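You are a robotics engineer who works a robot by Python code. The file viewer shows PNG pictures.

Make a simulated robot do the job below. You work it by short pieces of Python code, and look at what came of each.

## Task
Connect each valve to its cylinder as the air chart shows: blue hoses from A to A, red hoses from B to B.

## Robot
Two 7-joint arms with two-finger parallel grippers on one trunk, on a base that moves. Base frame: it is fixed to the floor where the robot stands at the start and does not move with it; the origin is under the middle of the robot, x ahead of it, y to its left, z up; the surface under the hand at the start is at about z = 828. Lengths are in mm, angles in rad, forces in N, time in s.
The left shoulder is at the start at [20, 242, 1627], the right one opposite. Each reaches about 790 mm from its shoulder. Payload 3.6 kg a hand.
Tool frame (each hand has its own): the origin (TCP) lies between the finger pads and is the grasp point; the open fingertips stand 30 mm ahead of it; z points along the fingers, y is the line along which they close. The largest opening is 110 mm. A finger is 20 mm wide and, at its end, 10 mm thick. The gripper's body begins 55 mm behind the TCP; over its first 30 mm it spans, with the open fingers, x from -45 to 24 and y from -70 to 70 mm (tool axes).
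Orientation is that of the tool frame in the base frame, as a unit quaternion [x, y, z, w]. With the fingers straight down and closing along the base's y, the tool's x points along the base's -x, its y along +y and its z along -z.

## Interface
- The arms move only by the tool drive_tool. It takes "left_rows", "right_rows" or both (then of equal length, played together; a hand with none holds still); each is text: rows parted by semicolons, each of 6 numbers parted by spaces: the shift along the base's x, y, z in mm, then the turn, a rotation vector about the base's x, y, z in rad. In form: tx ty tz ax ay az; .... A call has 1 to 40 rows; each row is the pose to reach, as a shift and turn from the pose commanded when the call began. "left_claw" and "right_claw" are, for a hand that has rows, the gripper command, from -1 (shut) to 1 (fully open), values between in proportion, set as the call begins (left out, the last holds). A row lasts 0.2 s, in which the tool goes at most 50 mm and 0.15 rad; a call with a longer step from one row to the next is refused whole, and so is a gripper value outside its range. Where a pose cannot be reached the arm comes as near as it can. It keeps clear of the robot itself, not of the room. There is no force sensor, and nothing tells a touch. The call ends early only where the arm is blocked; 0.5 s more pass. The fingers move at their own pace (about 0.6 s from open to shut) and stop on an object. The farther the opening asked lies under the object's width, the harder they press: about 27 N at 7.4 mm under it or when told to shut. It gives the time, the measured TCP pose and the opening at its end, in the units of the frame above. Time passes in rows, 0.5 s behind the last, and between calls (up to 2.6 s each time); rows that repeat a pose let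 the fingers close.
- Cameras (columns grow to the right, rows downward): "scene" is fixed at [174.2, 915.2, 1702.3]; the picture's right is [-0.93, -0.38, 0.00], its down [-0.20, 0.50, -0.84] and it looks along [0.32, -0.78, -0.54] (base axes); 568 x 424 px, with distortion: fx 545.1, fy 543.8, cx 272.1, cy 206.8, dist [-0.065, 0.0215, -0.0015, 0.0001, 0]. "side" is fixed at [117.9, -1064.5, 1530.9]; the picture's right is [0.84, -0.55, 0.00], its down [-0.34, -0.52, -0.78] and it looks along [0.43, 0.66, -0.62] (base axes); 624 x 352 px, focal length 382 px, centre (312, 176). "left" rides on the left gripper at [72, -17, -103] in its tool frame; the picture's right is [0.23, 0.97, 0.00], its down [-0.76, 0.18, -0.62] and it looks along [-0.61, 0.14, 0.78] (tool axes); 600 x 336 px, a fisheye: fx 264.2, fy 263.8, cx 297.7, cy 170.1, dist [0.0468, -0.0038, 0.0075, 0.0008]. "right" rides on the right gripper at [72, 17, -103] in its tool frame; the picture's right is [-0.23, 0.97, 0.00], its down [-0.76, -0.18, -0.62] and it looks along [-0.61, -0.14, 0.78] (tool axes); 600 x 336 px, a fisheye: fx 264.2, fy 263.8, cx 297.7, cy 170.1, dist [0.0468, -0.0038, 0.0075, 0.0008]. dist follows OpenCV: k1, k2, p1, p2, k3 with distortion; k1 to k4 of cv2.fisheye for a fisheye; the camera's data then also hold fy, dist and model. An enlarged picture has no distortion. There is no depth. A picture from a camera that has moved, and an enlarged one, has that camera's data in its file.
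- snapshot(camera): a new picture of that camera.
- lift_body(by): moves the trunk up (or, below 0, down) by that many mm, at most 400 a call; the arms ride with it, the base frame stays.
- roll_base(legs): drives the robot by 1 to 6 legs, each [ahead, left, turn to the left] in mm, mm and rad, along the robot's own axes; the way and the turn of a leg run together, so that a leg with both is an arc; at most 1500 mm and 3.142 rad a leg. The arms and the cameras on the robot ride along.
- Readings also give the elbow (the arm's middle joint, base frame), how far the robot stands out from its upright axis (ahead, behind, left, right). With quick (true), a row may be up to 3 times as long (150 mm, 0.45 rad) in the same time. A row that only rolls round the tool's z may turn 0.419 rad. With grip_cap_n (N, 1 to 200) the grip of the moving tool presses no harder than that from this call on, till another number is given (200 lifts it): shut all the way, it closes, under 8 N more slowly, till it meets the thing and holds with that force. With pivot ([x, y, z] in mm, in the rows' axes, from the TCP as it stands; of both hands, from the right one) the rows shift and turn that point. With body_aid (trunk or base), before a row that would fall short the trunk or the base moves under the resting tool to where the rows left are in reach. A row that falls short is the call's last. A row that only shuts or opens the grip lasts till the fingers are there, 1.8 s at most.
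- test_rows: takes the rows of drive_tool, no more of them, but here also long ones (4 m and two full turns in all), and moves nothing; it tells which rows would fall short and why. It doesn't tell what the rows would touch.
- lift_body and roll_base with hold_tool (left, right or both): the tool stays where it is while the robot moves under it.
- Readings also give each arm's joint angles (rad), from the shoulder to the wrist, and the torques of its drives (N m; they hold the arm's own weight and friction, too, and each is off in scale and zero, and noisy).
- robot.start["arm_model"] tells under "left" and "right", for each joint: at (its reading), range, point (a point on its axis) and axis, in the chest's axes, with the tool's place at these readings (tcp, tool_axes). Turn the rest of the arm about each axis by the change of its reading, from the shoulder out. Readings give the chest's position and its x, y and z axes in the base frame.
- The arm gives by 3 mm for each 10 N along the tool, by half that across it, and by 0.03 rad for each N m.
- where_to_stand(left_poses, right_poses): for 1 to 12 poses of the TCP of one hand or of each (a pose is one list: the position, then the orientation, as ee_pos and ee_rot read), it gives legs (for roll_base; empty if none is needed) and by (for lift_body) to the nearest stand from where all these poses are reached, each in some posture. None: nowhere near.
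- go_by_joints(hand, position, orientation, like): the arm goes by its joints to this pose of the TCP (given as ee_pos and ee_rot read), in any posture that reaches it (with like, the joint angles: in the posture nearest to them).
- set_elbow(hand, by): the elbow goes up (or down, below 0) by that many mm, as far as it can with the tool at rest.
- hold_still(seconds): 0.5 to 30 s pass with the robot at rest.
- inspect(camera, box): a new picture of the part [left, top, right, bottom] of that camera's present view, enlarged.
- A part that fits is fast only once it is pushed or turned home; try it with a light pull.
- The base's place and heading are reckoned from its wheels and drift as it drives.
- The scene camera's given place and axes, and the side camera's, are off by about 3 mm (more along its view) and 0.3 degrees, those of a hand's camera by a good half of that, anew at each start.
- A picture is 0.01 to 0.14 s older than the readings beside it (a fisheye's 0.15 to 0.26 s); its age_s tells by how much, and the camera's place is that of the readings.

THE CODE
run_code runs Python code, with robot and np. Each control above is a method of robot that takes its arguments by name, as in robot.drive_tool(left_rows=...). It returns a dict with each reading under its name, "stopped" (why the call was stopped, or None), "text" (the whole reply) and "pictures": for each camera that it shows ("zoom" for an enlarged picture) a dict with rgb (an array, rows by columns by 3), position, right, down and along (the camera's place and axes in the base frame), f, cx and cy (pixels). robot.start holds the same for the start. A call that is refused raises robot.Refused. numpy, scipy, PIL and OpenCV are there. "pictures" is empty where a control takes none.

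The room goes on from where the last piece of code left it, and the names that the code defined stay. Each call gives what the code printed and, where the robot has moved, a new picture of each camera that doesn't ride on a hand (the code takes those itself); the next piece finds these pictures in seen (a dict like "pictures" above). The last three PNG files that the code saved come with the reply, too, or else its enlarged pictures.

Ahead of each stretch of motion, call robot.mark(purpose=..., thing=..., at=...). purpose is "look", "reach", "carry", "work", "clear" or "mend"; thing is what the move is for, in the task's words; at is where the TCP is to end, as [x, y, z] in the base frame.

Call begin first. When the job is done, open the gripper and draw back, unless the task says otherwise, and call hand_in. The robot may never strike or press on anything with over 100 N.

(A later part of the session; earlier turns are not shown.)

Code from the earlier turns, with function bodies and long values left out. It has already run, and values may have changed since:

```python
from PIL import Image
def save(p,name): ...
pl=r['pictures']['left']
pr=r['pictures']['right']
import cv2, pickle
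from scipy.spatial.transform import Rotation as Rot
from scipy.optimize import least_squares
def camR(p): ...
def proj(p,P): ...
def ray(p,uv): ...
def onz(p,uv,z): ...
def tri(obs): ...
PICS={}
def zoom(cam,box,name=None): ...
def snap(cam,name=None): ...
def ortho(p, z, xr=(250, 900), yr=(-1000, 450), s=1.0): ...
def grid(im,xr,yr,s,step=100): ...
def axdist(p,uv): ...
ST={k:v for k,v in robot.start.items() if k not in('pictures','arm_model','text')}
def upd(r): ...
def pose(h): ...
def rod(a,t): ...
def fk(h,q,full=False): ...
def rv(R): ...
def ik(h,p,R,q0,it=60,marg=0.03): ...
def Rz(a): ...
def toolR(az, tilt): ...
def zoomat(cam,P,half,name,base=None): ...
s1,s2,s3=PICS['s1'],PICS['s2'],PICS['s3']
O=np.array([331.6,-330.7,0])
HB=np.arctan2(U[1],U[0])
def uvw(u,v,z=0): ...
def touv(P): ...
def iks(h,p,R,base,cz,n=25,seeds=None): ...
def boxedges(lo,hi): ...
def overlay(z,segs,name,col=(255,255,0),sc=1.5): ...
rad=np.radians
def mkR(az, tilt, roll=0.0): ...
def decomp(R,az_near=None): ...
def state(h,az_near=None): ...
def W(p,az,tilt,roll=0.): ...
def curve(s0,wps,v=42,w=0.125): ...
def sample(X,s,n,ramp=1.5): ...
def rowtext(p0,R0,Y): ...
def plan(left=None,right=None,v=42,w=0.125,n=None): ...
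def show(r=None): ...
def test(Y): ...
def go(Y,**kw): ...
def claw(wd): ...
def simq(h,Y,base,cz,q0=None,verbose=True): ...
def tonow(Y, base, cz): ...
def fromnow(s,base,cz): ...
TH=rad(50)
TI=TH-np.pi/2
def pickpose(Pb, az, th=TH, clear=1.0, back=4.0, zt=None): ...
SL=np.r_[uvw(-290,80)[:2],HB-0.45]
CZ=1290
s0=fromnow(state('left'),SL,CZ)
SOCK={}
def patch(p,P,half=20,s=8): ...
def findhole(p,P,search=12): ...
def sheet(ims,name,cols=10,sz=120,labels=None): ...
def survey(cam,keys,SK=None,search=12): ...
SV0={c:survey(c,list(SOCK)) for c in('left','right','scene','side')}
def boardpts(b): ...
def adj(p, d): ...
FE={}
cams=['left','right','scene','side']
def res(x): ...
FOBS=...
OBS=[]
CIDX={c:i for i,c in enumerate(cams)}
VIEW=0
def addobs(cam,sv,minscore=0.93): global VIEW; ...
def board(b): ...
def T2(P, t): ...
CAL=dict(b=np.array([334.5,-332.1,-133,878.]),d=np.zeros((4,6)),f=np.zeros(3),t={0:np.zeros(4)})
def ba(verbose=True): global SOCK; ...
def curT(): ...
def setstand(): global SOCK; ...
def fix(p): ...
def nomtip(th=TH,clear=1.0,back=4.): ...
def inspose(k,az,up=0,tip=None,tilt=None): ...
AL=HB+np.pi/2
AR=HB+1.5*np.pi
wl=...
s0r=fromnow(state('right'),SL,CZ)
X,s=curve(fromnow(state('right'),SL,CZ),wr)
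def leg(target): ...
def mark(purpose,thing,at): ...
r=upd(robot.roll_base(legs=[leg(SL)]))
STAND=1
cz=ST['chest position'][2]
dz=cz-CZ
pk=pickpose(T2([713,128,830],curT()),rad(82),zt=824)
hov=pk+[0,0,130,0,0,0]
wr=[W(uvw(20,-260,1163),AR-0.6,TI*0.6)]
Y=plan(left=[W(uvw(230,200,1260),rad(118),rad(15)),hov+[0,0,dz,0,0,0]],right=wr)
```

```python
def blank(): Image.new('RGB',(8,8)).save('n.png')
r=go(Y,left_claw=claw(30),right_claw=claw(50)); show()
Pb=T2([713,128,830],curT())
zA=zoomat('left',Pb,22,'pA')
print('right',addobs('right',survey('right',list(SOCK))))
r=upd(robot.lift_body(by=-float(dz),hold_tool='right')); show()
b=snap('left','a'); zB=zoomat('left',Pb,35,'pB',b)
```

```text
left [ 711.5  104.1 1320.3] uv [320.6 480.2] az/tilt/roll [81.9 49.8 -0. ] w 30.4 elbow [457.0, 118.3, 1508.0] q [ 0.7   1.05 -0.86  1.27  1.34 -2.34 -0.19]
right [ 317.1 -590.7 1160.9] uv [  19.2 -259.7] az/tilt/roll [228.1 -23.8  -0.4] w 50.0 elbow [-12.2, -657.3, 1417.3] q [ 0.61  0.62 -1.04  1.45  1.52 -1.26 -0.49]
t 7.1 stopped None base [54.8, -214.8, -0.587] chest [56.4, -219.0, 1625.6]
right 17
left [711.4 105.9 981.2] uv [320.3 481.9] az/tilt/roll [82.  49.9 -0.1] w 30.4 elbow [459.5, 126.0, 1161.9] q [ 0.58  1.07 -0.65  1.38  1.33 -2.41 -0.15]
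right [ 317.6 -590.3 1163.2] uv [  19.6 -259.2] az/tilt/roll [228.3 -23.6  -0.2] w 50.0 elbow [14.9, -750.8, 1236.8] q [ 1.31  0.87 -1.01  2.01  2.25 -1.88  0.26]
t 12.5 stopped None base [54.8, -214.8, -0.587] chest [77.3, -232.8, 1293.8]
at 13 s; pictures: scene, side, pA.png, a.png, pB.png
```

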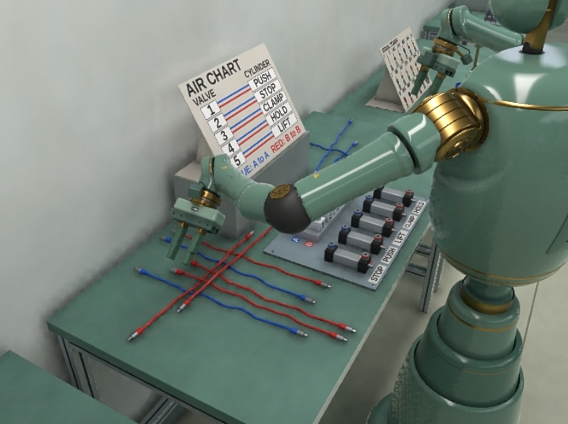

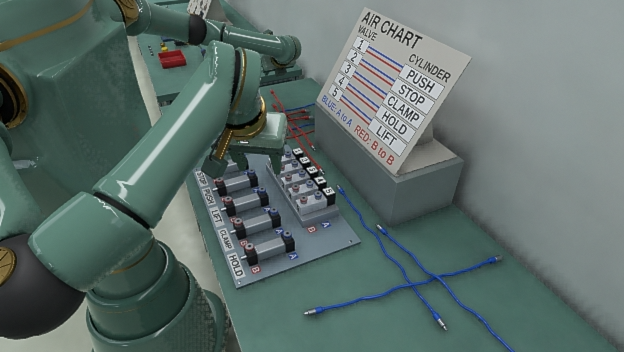

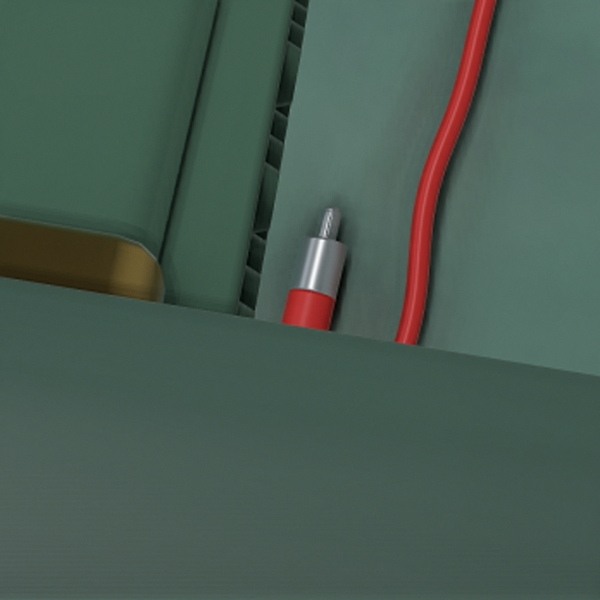

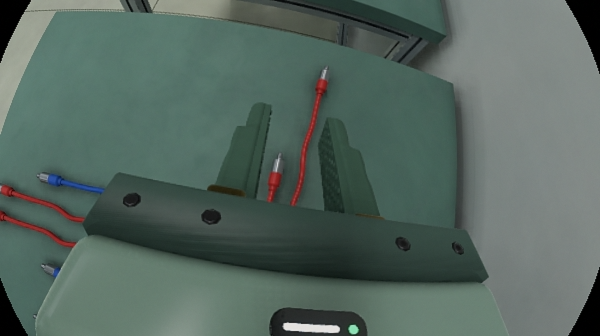

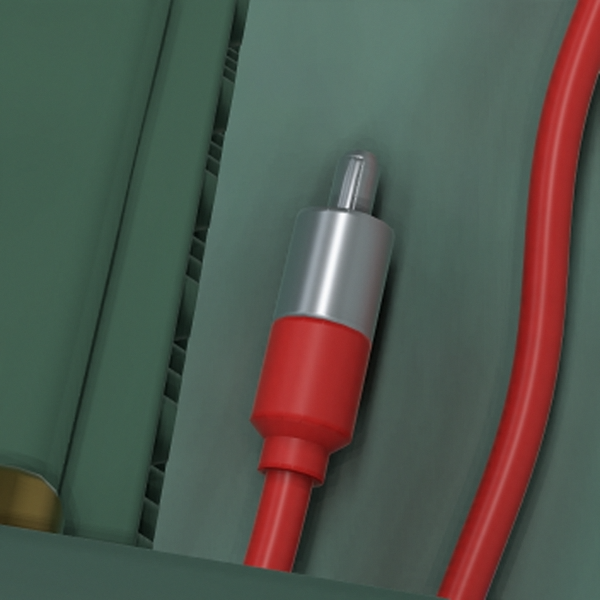

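```python
from scipy.ndimage import map_coordinates, gaussian_filter
DIM=dict(rp=2.5,lp=10.,rs=6.,ls=14.,rb=6.5,lb=12.,rn=4.)
def unit(a): a=np.asarray(a,float); return a/np.linalg.norm(a)
def frame(d):
    e1=unit(np.cross(d,[0.31,0.77,0.55])); return e1,np.cross(d,e1)
def plugspec(dim=None):
    # (kind, part, parameter): side lines and rims
    S=[]
    for part,n in(('pin',5),('sleeve',9),('boot',9),('neck',2)):
        for t in np.linspace(0.12,0.88,n):
            for sg in(1,-1): S.append(('side',part,t,sg))
    for a in np.linspace(-1.15,1.15,11): S.append(('rim','bound',a,0)); S.append(('rim','front',a,0))
    for a in np.linspace(-0.5,0.5,3): S.append(('rim','tip',a,0))
    return S
PS=plugspec()
def plugpts(B,d,C,dim):
    # B: boundary sleeve/boot on the axis, d: toward the pin, C: camera place
    w=C-B; al=w@d; e1=unit(w-al*d); e2=np.cross(d,e1); Dp=np.linalg.norm(w-al*d); P=[];T=[]
    seg={'pin':(dim['ls']+2.5,dim['ls']+dim['lp']-1,dim['rp']),'sleeve':(0.5,dim['ls'],dim['rs']),'boot':(-dim['lb'],0,dim['rb']),'neck':(-dim['lb']-7,-dim['lb']-4,dim['rn'])}
    for kind,part,t,sg in PS:
        if kind=='side':
            a,b,r=seg[part]; c=r/Dp; P.append(B+d*(a+(b-a)*t)+r*(c*e1+sg*np.sqrt(1-c*c)*e2)); T.append(d)
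        else:
            if part=='bound': s,r,f=0,(dim['rs'] if al>0 else dim['rb']),1
            elif part=='front': s,r,f=dim['ls'],dim['rs'],1
            else: s,r,f=dim['ls']+dim['lp'],dim['rp']-0.7,(-1 if al>dim['ls']+dim['lp'] else 1)
            P.append(B+d*s+r*(f*np.cos(t)*e1+np.sin(t)*e2)); T.append(-f*np.sin(t)*e1+np.cos(t)*e2)
    return np.array(P),np.array(T)
def handboxes(h):
    p,R=pose(h); hw=ST[h+'_grip_width']/2
    return [(p,R,np.array(lo,float),np.array(hi,float)) for lo,hi in[((-10.5,hw,-55),(10.5,hw+10.5,30.3)),((-10.5,-hw-10.5,-55),(10.5,-hw,30.3)),((-12,hw,-55),(12,hw+16,6)),((-12,-hw-16,-55),(12,-hw,6)),((-26,-54,-100),(25.5,54,-54))]]
def hidden(C,P,boxes):
    hid=np.zeros(len(P),bool)
    for p,R,lo,hi in boxes:
        o=R.T@(C-p); D=(P-C)@R; D=np.where(np.abs(D)<1e-9,1e-9,D); t1=(lo-o)/D; t2=(hi-o)/D
        tn=np.minimum(t1,t2).max(1); tf=np.maximum(t1,t2).min(1); hid|=(tn<tf)&(tn<1.004)&(tf>0)
    return hid
def prep(z,boxes=None):
    q=fix(z); im=np.asarray(z['rgb']).astype(np.float32); q['g']=np.stack([gaussian_filter(im[...,i],1.2) for i in range(3)])
    q['boxes']=boxes if boxes is not None else handboxes('left')+handboxes('right'); return q
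WT={'pin':0.5,'sleeve':0.7,'boot':1.,'neck':0.5,'bound':1.,'front':0.6,'tip':0.3}
def fitplug(views,B,d,prior=None,free=(),dim=None,rngs=(3,2,1.2,0.7,0.5),name='a.png',skip=()):
    dim=dict(dim or DIM); B=np.array(B,float); d=unit(d); wt=np.array([0 if s[1] in skip else WT[s[1]] for s in PS]); parts=np.array([s[1] for s in PS])
    for rg in rngs:
        M=[]
        for q in views:
            P,T=plugpts(B,d,q['position'],dim); uv=proj(q,P); tg=proj(q,P+0.1*T)-uv; nr=np.stack([-tg[:,1],tg[:,0]],1); nr/=np.linalg.norm(nr,axis=1)[:,None]
            sc=q['f']/((B-q['position'])@q['along']); tt=np.arange(-rg*sc-1,rg*sc+1.01,0.5)
            S=uv[:,None]+tt[None,:,None]*nr[:,None]; pr=np.stack([map_coordinates(g,[S[...,1],S[...,0]],order=1,mode='nearest') for g in q['g']],-1)
            # edges of the green ground and of the coloured boot count most, shadows and highlights less
            tot=pr.sum(-1,keepdims=True)+30; ch=pr/tot*300; gch=np.linalg.norm(np.gradient(ch,axis=1),axis=2); gl=np.abs(np.gradient(np.log(tot[...,0]),axis=1))*25
            G=gch+gl*np.where(np.isin(parts,['boot','bound','neck']),0.1,1.0)[:,None]; Gw=G*np.exp(-0.5*(tt/(rg*sc*0.9))**2)
            j=np.argmax(Gw,1); jj=np.clip(j,1,len(tt)-2); ii=np.arange(len(j)); a,b,c=G[ii,jj-1],G[ii,jj],G[ii,jj+1]
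            off=tt[jj]+0.5*np.clip(0.5*(a-c)/np.minimum(a-2*b+c,-1e-6),-1,1); hh,ww=q['g'].shape[1:]
            ok=(j>0)&(j<len(tt)-1)&(b>0.35)&~hidden(q['position'],P,q['boxes'])&(uv[:,0]>3)&(uv[:,1]>3)&(uv[:,0]<ww-4)&(uv[:,1]<hh-4)
            M.append((uv+off[:,None]*nr,nr,ok*wt*np.minimum(1,b/1.0),sc))
        e1,e2=frame(d)
        def un(x):
            dd=dict(dim); dd.update({k:dim[k]+x[5+i] for i,k in enumerate(free)}); return B+x[:3],unit(d+0.05*(x[3]*e1+x[4]*e2)),dd
        def res(x):
            b_,d_,dd=un(x); r=[x*0.1]
            for q,(tgt,nr,w,sc) in zip(views,M):
                P,_=plugpts(b_,d_,q['position'],dd); r.append(((proj(q,P)-tgt)*nr).sum(1)*w/max(0.12*sc,0.8)/q.get('sig',1))
            if prior: r.append(np.atleast_1d(prior(b_,d_)))
            return np.concatenate(r)
        so=least_squares(res,np.zeros(5+len(free)),loss='soft_l1' if rg>1 else 'cauchy',max_nfev=15); B,d,dim=un(so.x)
    ims=[]
    for q,(tgt,nr,w,sc) in zip(views,M):
        P,_=plugpts(B,d,q['position'],dim); uv=proj(q,P); c=proj(q,B+2*d)[0]; hs=34*sc; k=400/(2*hs)
        im=cv2.warpAffine(np.asarray(q['rgb']).astype(np.uint8),np.array([[k,0,200-k*c[0]],[0,k,200-k*c[1]]]),(400,400),flags=cv2.INTER_CUBIC)
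        for u,ww in zip(uv,w): cv2.circle(im,tuple(np.round((u-c)*k+200).astype(int).tolist()),1,(255,255,0) if ww>0 else(0,255,255),-1)
        ims.append(im)
    if name: Image.fromarray(np.hstack(ims)).save(name)
    sd=np.sqrt(np.diag(np.linalg.inv(so.jac.T@so.jac)))
    return dict(B=B,d=d,dim=dim,sd=sd,tip=B+d*(dim['ls']+dim['lp']),ims=ims)
qA=prep(zA,[]); qB=prep(zB); q1=prep(s1,[]); q3=prep(s3,[]); 
print(tri([(qA,(311,291)),(qB,(323,323)),(q1,(293,201))]))
B0=tri([(qB,(323,323)),(q1,(293,201))])[0]
F=fitplug([qB,q1],B0,[0.14,0.98,-0.1],free=('rp','lp','rs','ls','rb','rn')); print({k:v for k,v in F.items() if k!='ims'})
F2=fitplug([qB,qA],F['B'],F['d'],dim=F['dim'],free=('rs','rb','ls'),name='b.png',skip=('neck',)); print({k:v for k,v in F2.items() if k!='ims'})
```

```text
(array([717.544, 124.118, 826.171]), array([1.683, 1.013, 1.716]))
{'B': array([718.63 , 122.65 , 822.214]), 'd': array([ 0.19 ,  0.978, -0.091]), 'dim': {'rp': np.float64(2.0239095898268857), 'lp': np.float64(9.86786630863189), 'rs': np.float64(6.733149404916346), 'ls': np.float64(15.071949049194512), 'rb': np.float64(6.613481570043586), 'lb': 12.0, 'rn': np.float64(4.308375952055293)}, 'sd': array([0.043, 0.105, 0.176, 0.125, 0.257, 0.171, 0.353, 0.048, 0.165, 0.035, 0.159]), 'tip': array([723.368, 147.03 , 819.941])}
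{'B': array([720.177, 124.684, 808.797]), 'd': array([ 0.234,  0.964, -0.127]), 'dim': {'rp': np.float64(2.0239095898268857), 'lp': np.float64(9.86786630863189), 'rs': np.float64(5.419888163631831), 'ls': np.float64(16.78770076872355), 'rb': np.float64(6.944270806052732), 'lb': 12.0, 'rn': np.float64(4.308375952055293)}, 'sd': array([0.143, 0.3  , 1.322, 0.148, 0.522, 0.085, 0.056, 0.223]), 'tip': array([726.428, 150.373, 805.401])}
at 13 s; pictures: a.png, b.png
```

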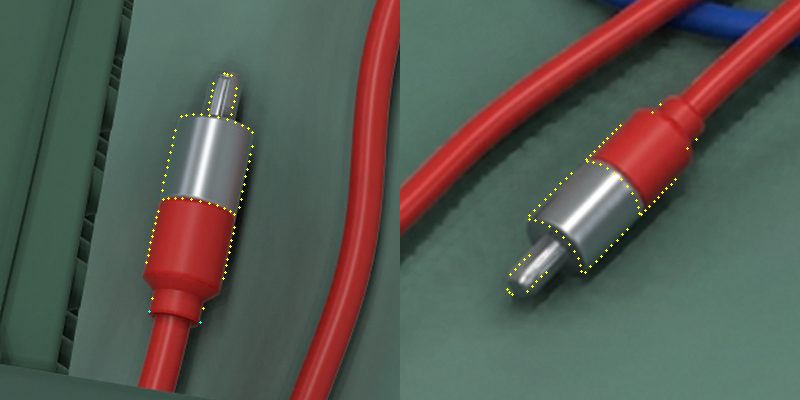

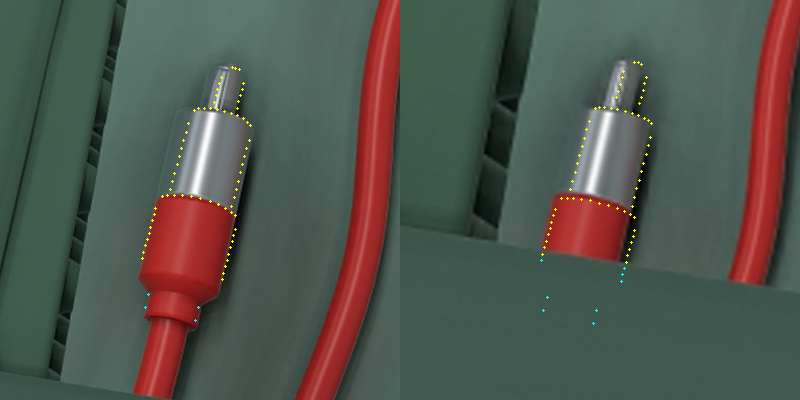

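```python
sv=survey('right',list(SOCK)); print(addobs('right',sv))
sv2=survey('left',list(SOCK)); print(addobs('left',sv2))
def pnp_report():
    G={}
    for o in OBS: G.setdefault((o[0],o[1],o[2]),[]).append(o)
    D=board(CAL['b'])
    for (c,s,vw),os in G.items():
        if c not in('left','right') or len(os)<5: continue
        p=os[0][4]; M=camR(p); rays=np.array([M@ray(o[4],o[5]) for o in os]); P=T2(np.array([D[o[3]] for o in os]),CAL['t'][s])
        def res(x):
            q=adj(p,x); return np.cross((P-q['position'])@camR(q).T,rays).ravel()
        so=least_squares(res,np.zeros(6)); sd=np.sqrt(np.diag(np.linalg.inv(so.jac.T@so.jac)))*0.06
        print(c,s,vw,len(os),so.x.round(2),'sd',sd.round(2),'rms %.3f'%np.sqrt(np.mean(so.fun**2)))
pnp_report(); print(ST['chest axes']); print(zB['position'],zB['right'],zB['down'],zB['along'],ST['left_ee_pos'],ST['left_ee_rot'],zB['age_s'])
blank()
```

```text
17
0
left 0 1 15 [ 1.72  0.04 -0.03 -4.    0.35 -4.44] sd [0.16 0.28 0.22 0.5  0.41 0.28] rms 0.027
right 0 2 13 [-0.49 -0.28  2.92 -0.79 -1.82  3.59] sd [0.27 0.36 0.12 0.88 0.58 0.27] rms 0.019
left 1 5 19 [-0.12  0.02 -0.76 -2.39  4.85 -0.99] sd [0.22 0.23 0.1  0.49 0.45 0.23] rms 0.021
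right 1 6 10 [-0.19  0.07  4.89  0.91  2.09  4.31] sd [0.14 0.38 0.37 0.62 0.48 0.42] rms 0.059
right 1 7 17 [2.91 1.45 5.68 1.48 1.93 3.24] sd [0.13 0.17 0.09 0.32 0.25 0.19] rms 0.024
right 1 8 17 [2.07 1.25 5.36 0.51 0.75 0.79] sd [0.14 0.17 0.09 0.32 0.25 0.19] rms 0.023
[[0.8318, -0.5507, -0.0697], [0.552, 0.8338, -0.0001], [0.0582, -0.0384, 0.9976]]
[ 690.8   75.6 1104.1] [0.984 0.008 0.176] [ 0.04  -0.983 -0.18 ] [ 0.171  0.184 -0.968] [711.4, 105.9, 981.2] [0.684, 0.595, 0.319, -0.276] 0.239
at 13 s; pictures: n.png
```

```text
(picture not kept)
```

```python
FE2={}
for h in('left','right'):
    p,R=pose(h); b=snap(h); FE2[h]=[]; ims=[]
    for sg in(1,-1):
        yy=sg*(ST[h+'_grip_width']/2+CAL['f'][1])
        z=zoomat(h,p+R@np.array([0,yy,24]),26,None,b); FE2[h].append(z); print(h,sg,z['rgb'].shape,proj(fix(z),[p+R@np.array(c) for c in[(9.8,yy,30),(-9.8,yy,30)]]).round(1).tolist())
        ims.append(np.asarray(z['rgb']).astype(float))
    Image.fromarray(np.clip(np.hstack(ims)*1.7,0,255).astype(np.uint8)).save(h+'_f.png')
```

```text
left 1 (600, 600, 3) [[311.6, 120.0], [231.6, 362.0]]
left -1 (600, 600, 3) [[316.0, 114.3], [270.1, 371.4]]
right 1 (600, 600, 3) [[277.0, 113.8], [314.7, 380.4]]
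right -1 (600, 600, 3) [[269.5, 128.2], [364.8, 369.2]]
at 13 s; pictures: left_f.png, right_f.png
```

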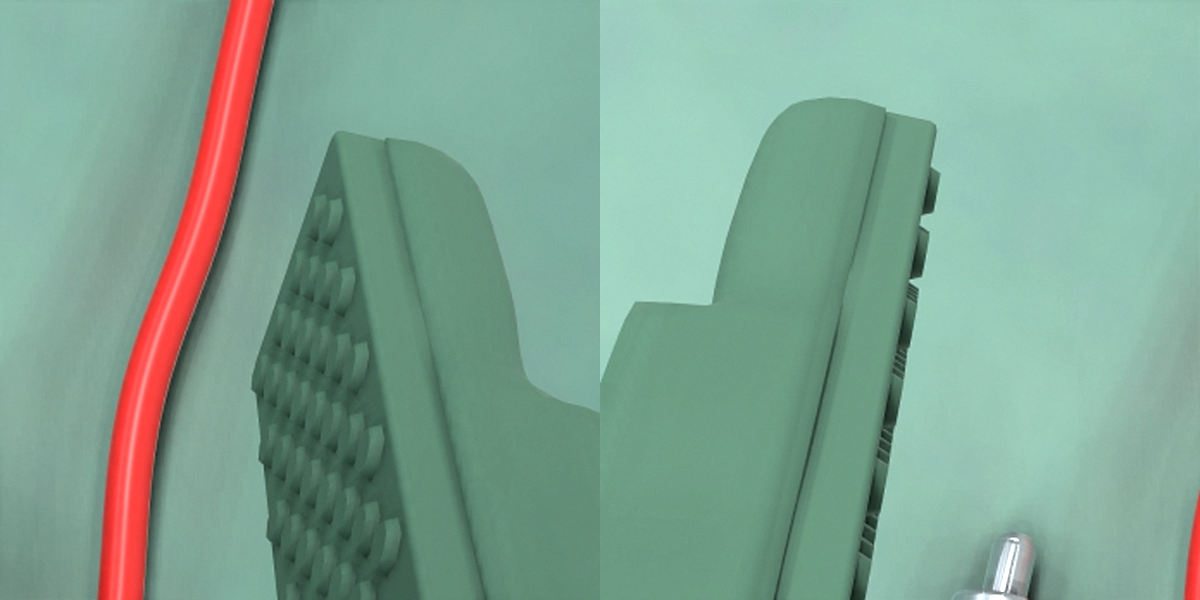

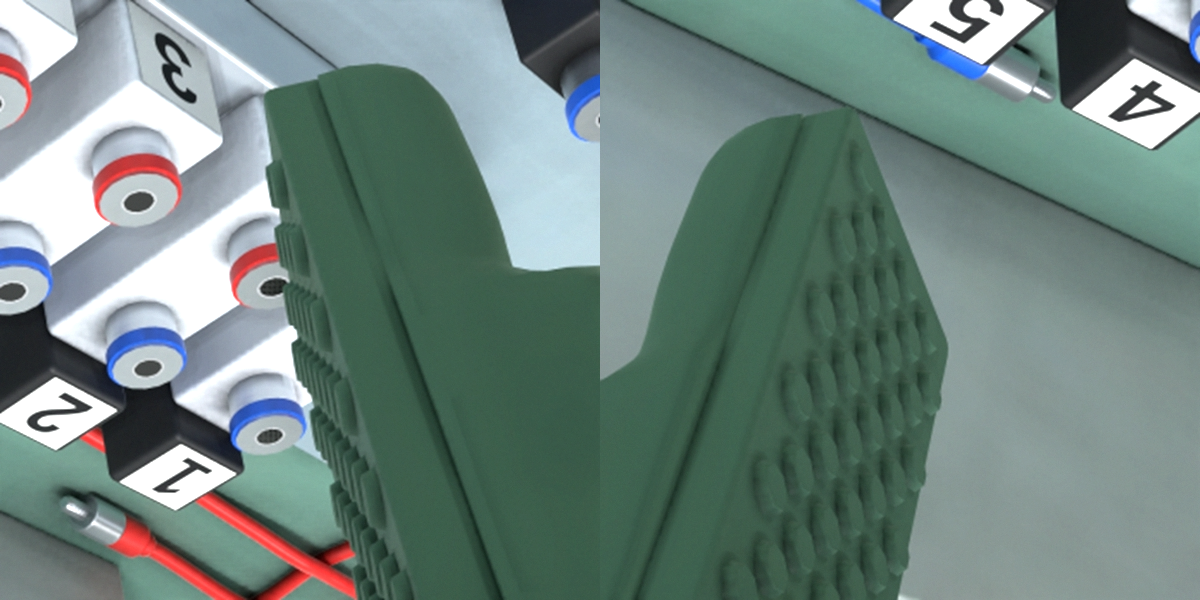

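```python
for h,z0 in(('left',pl),('right',pr)):
    p0=np.array(robot.start[h+'_ee_pos']); R0_=Rot.from_quat(robot.start[h+'_ee_rot']).as_matrix()
    print(h,'start',R0_.T@(z0['position']-p0),(camR(z0)@R0_).ravel().round(4).tolist())
    p,R=pose(h); z=FE2[h][0]; print(h,'now  ',R.T@(z['position']-p),(camR(z)@R).ravel().round(4).tolist())
r=robot.snapshot(camera='left'); print(r['text']); print(r.keys()); print(r['pictures']['left']['right'].tolist())
blank()
```

```text
left start [  72.   -17.1 -102.6] [0.2252, 0.9743, -0.0002, -0.7628, 0.1762, -0.6222, -0.6062, 0.1403, 0.7828]
left now   [  72.866  -15.923 -104.326] [0.2261, 0.9741, -0.0011, -0.7614, 0.176, -0.6239, -0.6075, 0.1419, 0.7815]
right start [  71.8   17.5 -103.5] [-0.2264, 0.974, -0.0001, -0.7628, -0.1774, -0.6219, -0.6057, -0.1408, 0.7831]
right now   [  74.311   17.189 -103.251] [-0.2286, 0.9735, -0.0011, -0.7593, -0.179, -0.6256, -0.6092, -0.1421, 0.7801]
taken
dict_keys(['stopped', 'text', 'taken', 'pictures'])
[0.9844, 0.0076, 0.1757]
at 13 s; pictures: n.png
```

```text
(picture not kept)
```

```python
MOUNT={}
for h,sg in(('left',1),('right',-1)):
    al=unit([-0.606,sg*0.1405,0.783]); ri=unit([sg*0.2258,0.9742,0]); ri=unit(ri-(ri@al)*al)
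    MOUNT[h]=(np.array([71.9,-sg*17.3,-103.05]),np.array([ri,np.cross(al,ri),al]))
def toolfromcam(z,h=None):
    c,M=MOUNT[h or z['cam']]; R=camR(z).T@M; return z['position']-R@c,R
def sync(h):
    b=snap(h); p,R=toolfromcam(b); ST[h+'_ee_pos']=p.tolist(); ST[h+'_ee_rot']=Rot.from_matrix(R).as_quat().tolist(); return b
FOBS=[(h,z)+toolfromcam(z)+tuple(rest) for h,z,_,_,*rest in FOBS]
for h,obs in(('left',[((336,128),(251,377)),((337,122),None)]),('right',[((264,92),None),((254,105),(349,348))])):
    for z,sg,(a,b) in zip(FE2[h],(1,-1),obs):
        zz={k:v for k,v in z.items() if k!='rgb'}; p,R=toolfromcam(z)
        FOBS.append((h,zz,p,R,10,sg,ST[h+'_grip_width']/2,np.array(a),0.3))
        if b: FOBS.append((h,zz,p,R,-10,sg,ST[h+'_grip_width']/2,np.array(b),0.25))
b=sync('left'); sync('right'); show()
zC=zoomat('left',Pb,35,'pC',b); print(zC['position'],zB['position'],np.abs(zC['rgb'].astype(float)-zB['rgb']).mean())
sc=cv2.phaseCorrelate(zB['rgb'][100:550,200:600,0].astype(np.float32),zC['rgb'][100:550,200:600,0].astype(np.float32)); print(sc)
import inspect as _i
ba()
for h,z,p,R,xx,sg,hw,uv,sig in FOBS:
    f=CAL['f']; print(h,round(hw),sg,xx,(proj(adj(z,CAL['d'][CIDX[h]]),p+R@np.array([xx*(1+f[0]/10),sg*(hw+f[1]),30+f[2]]))[0]-uv).round(1))
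blank()
```

```text
left [712.9 105.1 982.7] uv [321.8 481.3] az/tilt/roll [81.9 49.8 -0.2] w 30.4 elbow [459.5, 126.0, 1161.9] q [ 0.58  1.07 -0.65  1.38  1.33 -2.41 -0.15]
right [ 316.5 -592.  1162.9] uv [  18.7 -261.1] az/tilt/roll [228.1 -23.9  -0.2] w 50.0 elbow [14.9, -750.8, 1236.8] q [ 1.31  0.87 -1.01  2.01  2.25 -1.88  0.26]
t 12.5 stopped None base [54.8, -214.8, -0.587] chest [77.3, -232.8, 1293.8]
[ 690.8   75.6 1104.1] [ 690.8   75.6 1104.1] 7.292568518518519
((0.017945037020012933, 0.004492145902020184), 0.9115558444552951)
board [ 336.282 -331.744 -131.789  873.236] [0.354 0.265 0.896 0.474] 
cam [[ 1.024 -0.256  1.721 -2.925  2.289 -2.526]
 [-0.12  -0.147  6.179  0.695 -0.214  3.393]
 [ 0.23   2.097 -4.853 -1.744  0.357  2.969]
 [ 0.209  1.896  2.083 -0.369 -1.268 -3.158]] 
sd [0.183 0.254 0.457 0.829 0.85  1.026 0.167 0.241 0.431 0.568 0.841 0.688] 
fing [-0.323 -0.018  0.114] stand [-0.212 -2.04  -4.186  0.25 ] rms 0.5519491897844999
left 55 1 10 [ 1.1 -0.4]
left 55 1 -10 [ 2.6 -2.2]
left 55 -1 10 [ 0.9 -1.5]
left 55 -1 -10 [0.9 1.5]
right 55 1 10 [ 4.1 -5.9]
right 55 1 -10 [3.7 5.5]
right 55 -1 10 [-9.8 -2.1]
right 55 -1 -10 [-5.7 -0.7]
left 15 1 10 [-3.9 -1.2]
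left 15 1 -10 [-1.2 -5.2]
left 15 -1 10 [11.3  1.8]
right 25 1 10 [-3.7 -3.5]
right 25 -1 10 [-1.6 -3. ]
right 25 -1 -10 [0.6 2.4]
at 13 s; pictures: pC.png, n.png
```

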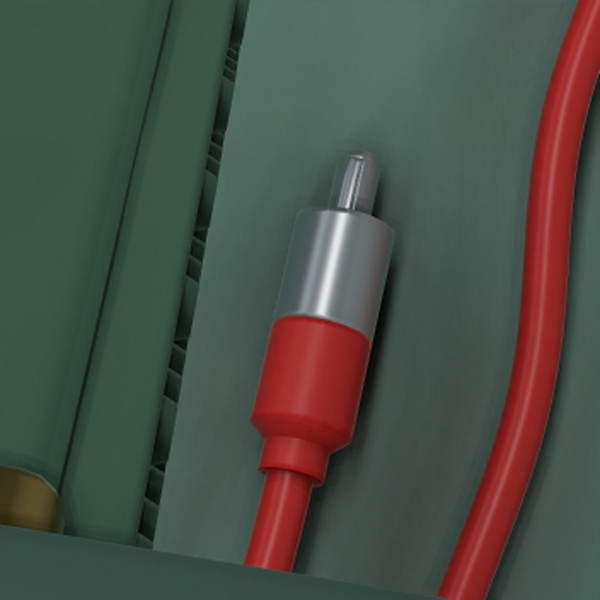

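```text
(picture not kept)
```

```python
def fres(x):
    d=x[:12].reshape(2,6); f=x[12:15]; r=[]; wn={55:0,15:x[15],25:x[16]}
    for h,z,p,R,xx,sg,hw,uv,sig in FOBS:
        q=adj(z,d[CIDX[h]]); P=p+R@np.array([xx*(1+f[0]/10),sg*(hw+f[1]+wn[round(hw)]),30+f[2]]); r.append(np.cross(P-q['position'],ray(q,uv))/sig*2)
    r.append((d/np.array([1.7]*3+[3]*3)).ravel()); r.append((f-[0,0.5,0])/[0.3,0.5,0.3]); r.append(x[15:]/0.08)
    return np.concatenate(r)
so=least_squares(fres,np.zeros(17)); print(so.x[:12].reshape(2,6),so.x[12:],np.sqrt(np.mean(so.fun**2))); print(np.sqrt(np.diag(np.linalg.inv(so.jac.T@so.jac)))[:12])
HE=so.x.copy()
r=robot.test_rows(left_rows='0 0 -5 0 0 0'); print(r.keys())
r=robot.hold_still(seconds=0.5); print(r['text'])
b=snap('left'); print(toolfromcam(b)[0]); b=snap('right'); print(toolfromcam(b)[0]); upd(r); blank()
```

```text
[[ 1.538  0.707 -0.193  1.223  0.829 -4.324]
 [-0.326  0.372  2.947 -0.262 -0.229  6.532]] [-0.269  0.643 -0.046 -0.011 -0.009] 0.7481062716201738
[0.416 0.472 0.474 2.814 2.475 1.339 0.42  0.464 0.467 2.816 2.53  1.303]
dict_keys(['stopped', 'text', 'every row is in reach', 'pictures'])
time_s: 13.0
left_ee_pos: [711.3, 105.8, 981.0]
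left_ee_rot: [0.684, 0.595, 0.319, -0.276]
left_grip_width: 30.4
left_joint angles: [0.581, 1.072, -0.649, 1.382, 1.328, -2.409, -0.154]
left_joint torques: [9.15, 10.0, 5.04, 2.43, -0.64, -0.66, 0.14]
left_elbow: [459.5, 126.0, 1161.9]
right_ee_pos: [317.6, -590.3, 1162.8]
right_ee_rot: [-0.4, 0.893, 0.085, 0.186]
right_grip_width: 50.0
right_joint angles: [1.312, 0.874, -1.009, 2.011, 2.25, -1.876, 0.264]
right_joint torques: [14.16, 2.08, 4.5, 0.97, 0.23, 0.35, 0.05]
right_elbow: [13.3, -747.2, 1237.0]
trunk travel left (down, up): [-403.0, 360.0]
robot x, y, heading: [54.8, -214.8, -0.587]
stands out: [491.0, 295.0, 668.0, 540.0]
chest position: [77.2, -232.8, 1293.8]
chest axes: [[0.8318, -0.5507, -0.0696], [0.552, 0.8338, -0.0001], [0.0581, -0.0383, 0.9976]]
[712.737 105.046 982.51 ]
[ 316.458 -591.992 1162.5  ]
at 13 s; pictures: scene, side, n.png
```

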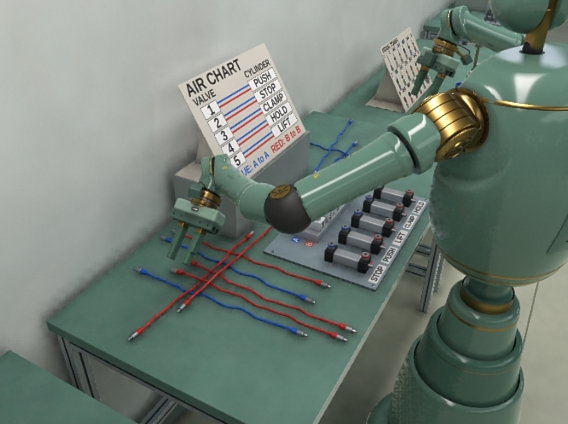

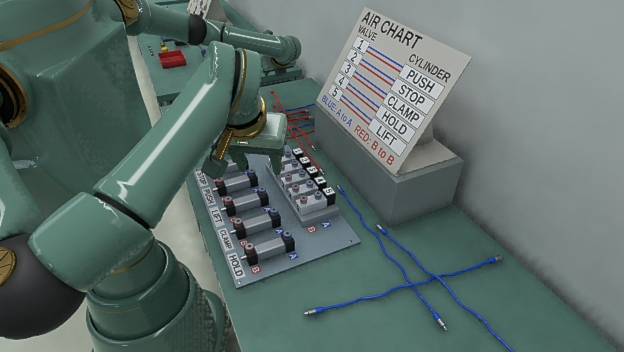

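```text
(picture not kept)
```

```python
def viewp(vw): return [o[4] for o in OBS if o[2]==vw][0]
for nm,z,p,eul in [('L roll',viewp(5),[329.8,-430.9,1197.9],Rot.from_quat([0.288,0.958,-0.001,0]).as_matrix()),('R roll',viewp(6),[134.8,-781,1163.8],Rot.from_quat([0.288,0.958,-0.001,0.001]).as_matrix()),('L high',zA,[711.5,104.1,1320.3],mkR(*rad([81.9,49.8,0]))),('R high',viewp(7),[317.1,-590.7,1160.9],mkR(*rad([228.1,-23.8,-0.4]))),('L now',zC,*pose('left')),('R now',viewp(8),*pose('right'))]:
    pc,Rc=toolfromcam(z); print(nm,(pc-p).round(2),(rv(Rc@eul.T)*1e3).round(1),'tool axes',(eul.T@(pc-p)).round(2),(rv(eul.T@Rc)*1e3).round(1))
Rc=np.array(ST['chest axes']).T
for h in('left','right'):
    p,R=fk(h,ST[h+'_joint angles']); print(h,Rc@p+ST['chest position']-pose(h)[0],rv(Rc@R@pose(h)[1].T)*1e3)
for v,n in CAL['vn'].items(): print(v,n)
```

```text
L roll [ 0.33 -0.31 -0.57] [-0.8 -0.7 -0.2] tool axes [-0.45 -0.08  0.57] [ 0.3 -1.1  0.2]
R roll [-1.73  1.77  0.25] [ 1.9  2.  -1.8] tool axes [ 2.42  0.52 -0.25] [-0.5  2.7  1.8]
L high [-0.67  1.62 -1.57] [-0.2 -3.   0.2] tool axes [-0.22 -0.89  2.17] [-1.8  0.2 -2.4]
R high [-0.75 -2.16  0.9 ] [-0.7 -2.7 -3.3] tool axes [ 1.56 -0.88 -1.67] [ 3.6 -1.4  2. ]
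L now [ 1.56 -0.73  1.72] [-2.2 -1.  -1. ] tool axes [ 0.99  1.65 -1.49] [-1.6 -2.  -0.3]
R now [-1.12 -1.72  0.1 ] [ 4.3 -2.2 -2.6] tool axes [ 1.82 -0.3  -0.9 ] [-0.1 -4.7  2.8]
left [-0.258 -1.142  2.185] [-0.4    0.364 -0.99 ]
right [-0.617 -1.508  0.444] [ 1.678  0.526 -1.103]
1 [ 0.03   0.175  0.184 -0.714 -0.031 -1.539]
2 [-0.145 -0.084 -0.151  0.116 -0.638 -0.21 ]
5 [-0.889  0.247 -0.139  0.001 -0.433  1.499]
6 [ 0.009  0.287  0.153 -0.782  0.114  1.205]
7 [ 1.015 -0.109  0.343  0.565  1.193  0.419]
8 [ 0.074 -0.113  0.134  0.088  0.14  -1.704]
at 13 s; pictures: none, as the robot has not moved
```

```python
TCPV={1:([347.0,-28.7,1198.8],Rot.from_quat([0,1,0,0]).as_matrix()),2:([376.2,-427.9,1163.3],Rot.from_quat([0,1,0,0]).as_matrix()),5:([329.8,-430.9,1197.9],Rot.from_quat([0.288,0.958,-0.001,0]).as_matrix()),6:([134.8,-781,1163.8],Rot.from_quat([0.288,0.958,-0.001,0.001]).as_matrix()),7:([317.1,-590.7,1160.9],mkR(*rad([228.1,-23.8,-0.4]))),8:([317.6,-590.3,1163.2],pose('right')[1])}
def camfromtool(z,p,R,h=None):
    c,M=MOUNT[h or z['cam']]; q=dict(z); q['position']=np.array(p)+R@c; q['right'],q['down'],q['along']=M@R.T; return q
D=board(CAL['b'])
for vw,(p,R) in TCPV.items():
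    os=[o for o in OBS if o[2]==vw]; z=os[0][4]; M=camR(z); rays=np.array([M@ray(o[4],o[5]) for o in os]); P=np.array([D[o[3]] for o in os]); h=os[0][0]
    def res(x):
        q=adj(z,x); return np.cross((P-q['position'])@camR(q).T,rays).ravel()
    x=least_squares(res,np.zeros(6)).x; true=adj(z,x)
    out=[]
    for zz in(z,camfromtool(z,p,R)):
        q=adj(zz,HE[6*CIDX[h]:6*CIDX[h]+6]); Rr=camR(q).T@camR(true); c=np.array([420,-340,885.])
        out.append(((q['position']+Rr@(c-true['position'])-c).round(1),(rv(Rr)*1e3).round(1)))
    print(vw,h,'by camera',out[0],' by TCP',out[1])
```

```text
1 left by camera (array([-3. , -0.6,  2.6]), array([-0.8,  5.2, -0.5]))  by TCP (array([-2.7, -0.8,  3. ]), array([-1. ,  5.4,  0.1]))
2 right by camera (array([-0.6,  0.9,  3.2]), array([ 3.1, -0.2, -2. ]))  by TCP (array([-0.7,  0.7,  2.7]), array([ 3. , -0.4, -1.4]))
5 left by camera (array([-2.4, -1. ,  1.3]), array([-3.6,  5.2, -2.9]))  by TCP (array([-3. , -0.4,  1.9]), array([-2.8,  5.9, -2.7]))
6 right by camera (array([-1. , -1.7,  3.8]), array([-1.1, -0.5, -6.2]))  by TCP (array([ 0.4, -3.4,  3.3]), array([-3.1, -2.5, -4.3]))
7 right by camera (array([-1. , -5. ,  3.1]), array([ 2.3, -0. , -6.6]))  by TCP (array([-1.8, -2.3,  2.1]), array([ 3. ,  2.7, -3.3]))
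8 right by camera (array([-2. , -3.6,  3.3]), array([ 4. ,  2.4, -6.6]))  by TCP (array([-2.1, -2.8,  2.3]), array([-0.4,  4.6, -4.1]))
at 13 s; pictures: none, as the robot has not moved
```

```python
def ba(verbose=True,sv=(1.0,2.0)):
    stands=sorted({o[1] for o in OBS}-{0}); views=sorted({o[2] for o in OBS if o[0] in('left','right')})
    G={}
    for o in OBS: G.setdefault((o[0],o[1],o[2]),[]).append(o)
    GG=[]
    for (c,s,vw),os in G.items():
        p=os[0][4]; M=camR(p); GG.append((c,s,vw,p,[o[3] for o in os],np.array([M@ray(o[4],o[5]) for o in os])))
    def unpack(x):
        t={0:np.zeros(4)}; t.update({s:x[31+4*i:35+4*i] for i,s in enumerate(stands)}); n=31+4*len(stands)
        return x[:4],x[4:28].reshape(4,6),x[28:31],t,{vw:x[n+6*i:n+6*i+6] for i,vw in enumerate(views)}
    def res(x):
        b,d,f,t,vn=unpack(x); D=board(b); r=[]
        for c,s,vw,p,ks,rays in GG:
            P=np.array([D[k] for k in ks]); dd=d[CIDX[c]]
            if c in('left','right'): P=T2(P,t[s]); dd=dd+vn[vw]
            q=adj(p,dd); Q=(P-q['position'])@camR(q).T; r.append(np.cross(Q,rays).ravel()/0.06)
        for h,z,p,R,xx,sg,hw,uv,sig in FOBS:
            q=adj(z,d[CIDX[h]]); P=p+R@np.array([xx*(1+f[0]/10),sg*(hw+f[1]),30+f[2]]); r.append(np.cross(P-q['position'],ray(q,uv))/sig*2)
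        r.append((d/np.array([[1.7]*3+[3]*3]*2+[[3,3,6]+[5.2]*3]*2)).ravel()); r.append((f-[0,0.5,0])/[0.3,0.5,0.3])
        for s in stands: r.append(t[s]/[20,20,30,0.5])
        for vw in views: r.append(vn[vw]/np.repeat(sv,3)*(2 if vw<3 else 1))
        return np.concatenate(r)
    x0=np.r_[CAL['b'],CAL['d'].ravel(),CAL['f'],np.ravel([CAL['t'].get(s,np.zeros(4)) for s in stands]),np.zeros(6*len(views))]
    so=least_squares(res,x0,loss='soft_l1',f_scale=2.,max_nfev=15); b,d,f,t,vn=unpack(so.x); CAL.update(b=b,d=d,f=f,t=t,vn=vn)
    sd=np.sqrt(np.diag(np.linalg.inv(so.jac.T@so.jac))); setstand()
    if verbose: print('board',b,sd[:4],'\ncam',d,'\nfing',f,'stand',t.get(STAND),'rms',np.sqrt(np.mean(so.fun**2)))
ba()
def fix0(z,vw=None):
    return adj(z,CAL['d'][CIDX[z['cam']]]+(CAL['vn'][vw] if vw else 0))
# table height from plugs seen at the start by two cameras
zl=fix0(PICS['l0_plug6'],1); zs=fix0(zoomat('scene',[335,70,830],47,'sc_pl')); zd=fix0(PICS['sd_grip'])
I=Image.new('RGB',(1168,600)); I.paste(Image.open('l0_plug6.png'),(0,0)); I.paste(Image.open('sc_pl.png'),(600,0)); 
def prep2(q):
    im=np.asarray(q['rgb']).astype(np.float32); q=dict(q); q['g']=np.stack([gaussian_filter(im[...,i],1.2) for i in range(3)]); q['boxes']=[]; return q
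for a in[(260,258),(389,362)]:
    B0=onz(zl,a,830)
    F=fitplug([prep2(zl),prep2(zs),prep2(zd)],B0,[-0.99,0.12,0],free=('lp','ls','rb','rs','rp','rn'),dim=dict(DIM,rs=6.5),name='a%d.png'%a[0]); print(F['B'],F['d'],{k:round(float(v),2) for k,v in F['dim'].items()},F['sd'])
```

```text
board [ 335.345 -331.886 -132.378  875.783] [0.444 0.391 0.955 0.533] 
cam [[ 1.461  0.146 -0.089 -2.929  1.144 -4.139]
 [-0.089  0.434  3.257  0.223 -1.35   4.146]
 [ 0.466  0.028 -6.28  -1.704  0.828  3.299]
 [-0.924  0.416 -0.066 -0.322 -0.815 -2.796]] 
fing [-0.265  0.543 -0.222] stand [-0.17  -2.204 -5.035 -0.057] rms 0.5673280129578971
[345.166  56.337 826.055] [-0.992  0.128  0.003] {'rp': 1.53, 'lp': 9.42, 'rs': 6.4, 'ls': 15.12, 'rb': 6.29, 'lb': 12.0, 'rn': 3.96} [0.063 0.036 0.078 0.149 0.105 0.248 0.087 0.037 0.069 0.159 0.146]
[356.554  88.531 826.572] [-0.992  0.113  0.058] {'rp': 0.73, 'lp': 9.34, 'rs': 5.1, 'ls': 15.38, 'rb': 6.3, 'lb': 12.0, 'rn': 4.04} [0.088 0.046 0.087 0.165 0.101 0.258 0.118 0.044 0.087 0.131 0.202]
at 13 s; pictures: sc_pl.png, a260.png, a389.png
```

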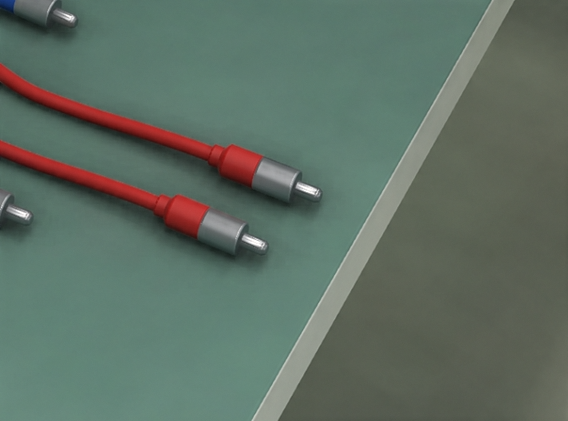

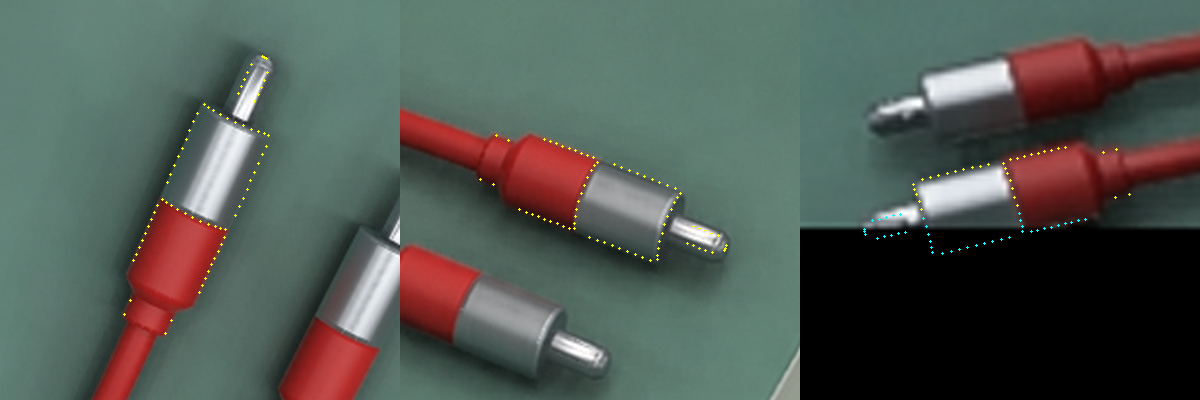

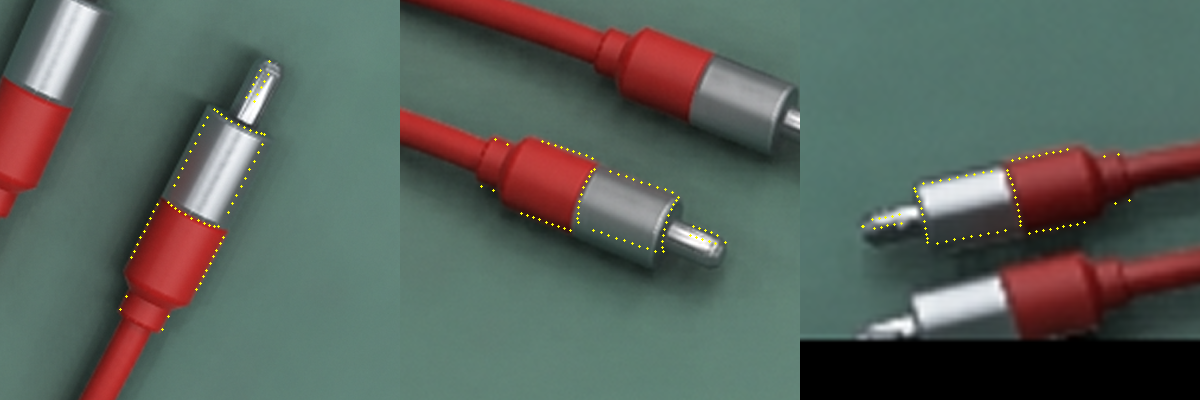

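```python
DIM=dict(rp=2.5,lp=10.,rs=6.4,ls=15.,rb=6.5,lb=12.5,rn=4.)
def plugspec():
    S=[]
    for part,n in(('pin',4),('sleeve',9),('boot',12),('neck',2)):
        for t in np.linspace(0.1,0.9,n):
            for sg in(1,-1): S.append(('side',part,t,sg))
    for a in np.linspace(-1.15,1.15,13): S.append(('rim','bound',a,0)); S.append(('rim','front',a,0))
    for a in np.linspace(-0.5,0.5,3): S.append(('rim','tip',a,0))
    return S
PS=plugspec(); PARTS=np.array([s[1] for s in PS]); COLP=np.isin(PARTS,['boot','bound','neck'])
WT={'pin':0.25,'sleeve':0.5,'boot':1.,'neck':0.5,'bound':1.,'front':0.5,'tip':0.25}
def colness(pr,col): return pr[...,0]-pr[...,1] if col=='r' else pr[...,2]-0.5*(pr[...,0]+pr[...,1])
def fitplug(views,B,d,col,prior=None,free=(),dim=None,rngs=(3.5,2.5,1.5,0.8,0.5,0.4),name='a.png',skip=()):
    dim=dict(dim or DIM); B=np.array(B,float); d=unit(d); wt0=np.array([0 if s in skip else WT[s] for s in PARTS])
    for rg in rngs:
        M=[]; wt=wt0*(COLP|(rg<1)|((PARTS=='front')&(rg<2)))
        for q in views:
            P,T=plugpts(B,d,q['position'],dim); uv=proj(q,P); tg=proj(q,P+0.1*T)-uv; nr=np.stack([-tg[:,1],tg[:,0]],1); nr/=np.linalg.norm(nr,axis=1)[:,None]
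            inner=np.where((PARTS=='bound')[:,None],P-2*d,B+np.outer((P-B)@d,d)); sg=np.sign(((uv-proj(q,inner))*nr).sum(1)); nr*=np.where(sg==0,1,sg)[:,None]
            sc=q['f']/((B-q['position'])@q['along']); tt=np.arange(-rg*sc-1,rg*sc+1.01,0.5)
            S=uv[:,None]+tt[None,:,None]*nr[:,None]; pr=np.stack([map_coordinates(g,[S[...,1],S[...,0]],order=1,mode='nearest') for g in q['g']],-1)
            gr=np.gradient(pr,axis=1); G=np.where(COLP[:,None],np.maximum(-colness(gr,col),0),np.linalg.norm(gr,axis=2)*0.6)
            Gw=G*np.exp(-0.5*(tt/(rg*sc*np.where(COLP,1.2,0.7)[:,None]))**2)
            j=np.argmax(Gw,1); ii=np.arange(len(j)); b=G[ii,j]
            wv=np.maximum(G-0.5*b[:,None],0)*(np.abs(tt[None]-tt[j][:,None])<=2.5); off=(wv*tt).sum(1)/np.maximum(wv.sum(1),1e-9); hh,ww=q['g'].shape[1:]
            ok=(j>0)&(j<len(tt)-1)&(b>np.where(COLP,1.5,0.6))&~hidden(q['position'],P,q['boxes'])&(uv[:,0]>3)&(uv[:,1]>3)&(uv[:,0]<ww-4)&(uv[:,1]<hh-4)
            M.append((uv+off[:,None]*nr,nr,ok*wt*np.minimum(1,b/2.5),sc))
        e1,e2=frame(d)
        def un(x):
            dd=dict(dim); dd.update({k:dim[k]+x[5+i] for i,k in enumerate(free)}); return B+x[:3],unit(d+0.05*(x[3]*e1+x[4]*e2)),dd
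        def res(x):
            b_,d_,dd=un(x); r=[x*np.r_[[0.15]*3,[0.5]*2,[5 if rg>1 else 0.3]*len(free)]]
            for q,(tgt,nr,w,sc) in zip(views,M):
                P,_=plugpts(b_,d_,q['position'],dd); r.append(((proj(q,P)-tgt)*nr).sum(1)*w/max(0.06*sc,0.6)/q.get('sig',1)/max(1,rg*1.5))
            r=np.concatenate(r); r=np.sign(r)*np.sqrt(2*np.log1p(r*r/2)) if rg<1 else np.sign(r)*np.sqrt(2*(np.sqrt(1+r*r)-1))
            return np.r_[r,np.atleast_1d(prior(b_,d_))] if prior else r
        so=least_squares(res,np.zeros(5+len(free)),max_nfev=20); B,d,dim=un(so.x)
    ims=[]; qual=[]
    for q,(tgt,nr,w,sc) in zip(views,M):
        P,_=plugpts(B,d,q['position'],dim); uv=proj(q,P); c=proj(q,B+2*d)[0]; hs=32*sc; k=400/(2*hs); e=np.abs(((uv-tgt)*nr).sum(1))/sc
        im=cv2.warpAffine(np.asarray(q['rgb']).astype(np.uint8),np.array([[k,0,200-k*c[0]],[0,k,200-k*c[1]]]),(400,400),flags=cv2.INTER_CUBIC)
        for u,ww in zip(uv,w): cv2.circle(im,tuple(np.round((u-c)*k+200).astype(int).tolist()),1,(255,255,0) if ww>0 else(0,255,255),-1)
        ims.append(im); qual.append(int(((w>0)&(e<0.15)).sum()))
    if name: Image.fromarray(np.hstack(ims)).save(name)
    sd=np.sqrt(np.diag(np.linalg.inv(so.jac.T@so.jac)))
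    return dict(B=B,d=d,dim=dim,sd=sd,tip=B+d*(dim['ls']+dim['lp']),ims=ims,qual=qual)
def pf(F): print('B',F['B'].round(2),'d',F['d'],'sd',F['sd'].round(2),'q',F['qual'],{k:round(float(v),2) for k,v in F['dim'].items() if v!=DIM[k]})
for a in[(260,258),(389,362)]:
    F=fitplug([prep2(zl),prep2(zs)],onz(zl,a,826.3),[-0.99,0.12,0],'r',free=('lp','ls','rb','rs','rp','rn'),name='b.png'); pf(F)
def handview(z):
    # hand picture placed by the TCP reading
    q=prep2(adj(camfromtool(z,*pose(z['cam'])),CAL['d'][CIDX[z['cam']]])); q['boxes']=handboxes('left')+handboxes('right'); return q
qC=handview(zC)
F=fitplug([qC],onz(qC,(323,323),833),[0.15,0.98,-0.1],'r',free=('lp','ls','rs','rp','rn')); pf(F)
```

```text
B [345.13  56.34 826.14] d [-0.992  0.129  0.002] sd [0.05 0.03 0.06 0.12 0.09 0.22 0.07 0.02 0.07 0.15 0.12] q [60, 50] {'rp': 1.51, 'lp': 9.47, 'rs': 6.32, 'ls': 14.92, 'rb': 6.29, 'rn': 3.82}
B [356.64  88.81 826.18] d [-0.989  0.148 -0.003] sd [0.05 0.03 0.06 0.12 0.08 0.23 0.07 0.02 0.08 0.15 0.12] q [64, 58] {'rp': 1.58, 'lp': 9.47, 'rs': 6.32, 'ls': 14.93, 'rb': 6.27, 'rn': 3.78}
B [717.04 124.14 819.95] d [ 0.191  0.974 -0.118] sd [0.07 0.15 0.69 0.12 0.34 0.29 0.13 0.06 0.15 0.08] q [77] {'rp': 1.64, 'lp': 9.98, 'rs': 6.66, 'ls': 15.24, 'rn': 4.22}
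at 13 s; pictures: b.png, a.png
```

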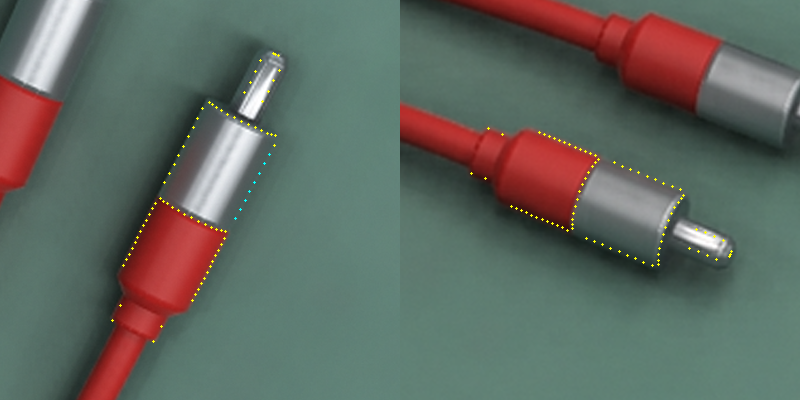

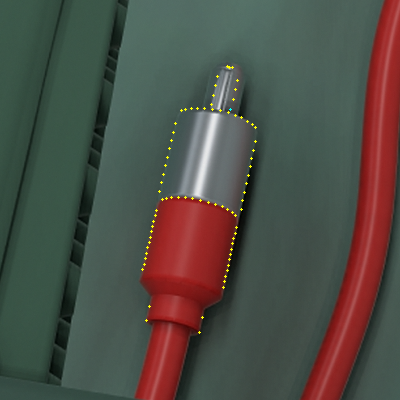

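```python
DIM=dict(rp=2.45,lp=9.8,rs=6.5,ls=14.95,rb=6.42,lb=12.5,rn=4.15)
_pp=plugpts
def plugpts(B,d,C,dim):
    dm=dict(dim); k=0.5*np.linalg.norm(C-B)/2250; dm['rb']=dim['rb']-k; dm['rn']=dim['rn']-k; return _pp(B,d,C,dm)
WT['pin']=0.0
F=fitplug([qC],F['B']+[-1.5,-1.5,7],F['d'],'r'); pf(F)
def azof(d,near): 
    a=np.arctan2(d[1],d[0]); return a+2*np.pi*np.round((near-a)/(2*np.pi))
pk=pickpose(F['B'],azof(F['d'],1.4),zt=819,back=3.5); print(pk)
Y=plan(left=[pk+[0,0,25,0,0,0]]); print(len(Y['left']))
go(Y); show()
zD=zoomat('left',F['B'],45,'pD'); qD=handview(zD); F=fitplug([qD],F['B'],F['d'],'r'); pf(F)
```

```text
B [716.46 123.04 826.18] d [ 0.191  0.973 -0.126] sd [0.07 0.14 0.6  0.08 0.19] q [69] {}
[712.593 103.36  846.944   1.377   0.873   0.   ]
5
left [712.5 104.1 872.6] uv [321.6 480.3] az/tilt/roll [78.8 50.5  0.1] w 30.4 elbow [456.6, 88.0, 1116.6] q [ 0.58  0.9  -0.79  1.07  0.96 -1.96 -0.37]
right [ 317.5 -590.4 1162.7] uv [  19.5 -259.3] az/tilt/roll [228.3 -23.6  -0.2] w 50.0 elbow [12.8, -747.7, 1237.5] q [ 1.31  0.87 -1.01  2.01  2.25 -1.87  0.26]
t 14.5 stopped None base [54.8, -214.8, -0.587] chest [77.1, -232.8, 1293.8]
B [715.82 124.67 826.61] d [ 0.195  0.975 -0.105] sd [0.05 0.11 0.3  0.05 0.12] q [70] {}
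at 14 s; pictures: scene, side, pD.png, a.png
```

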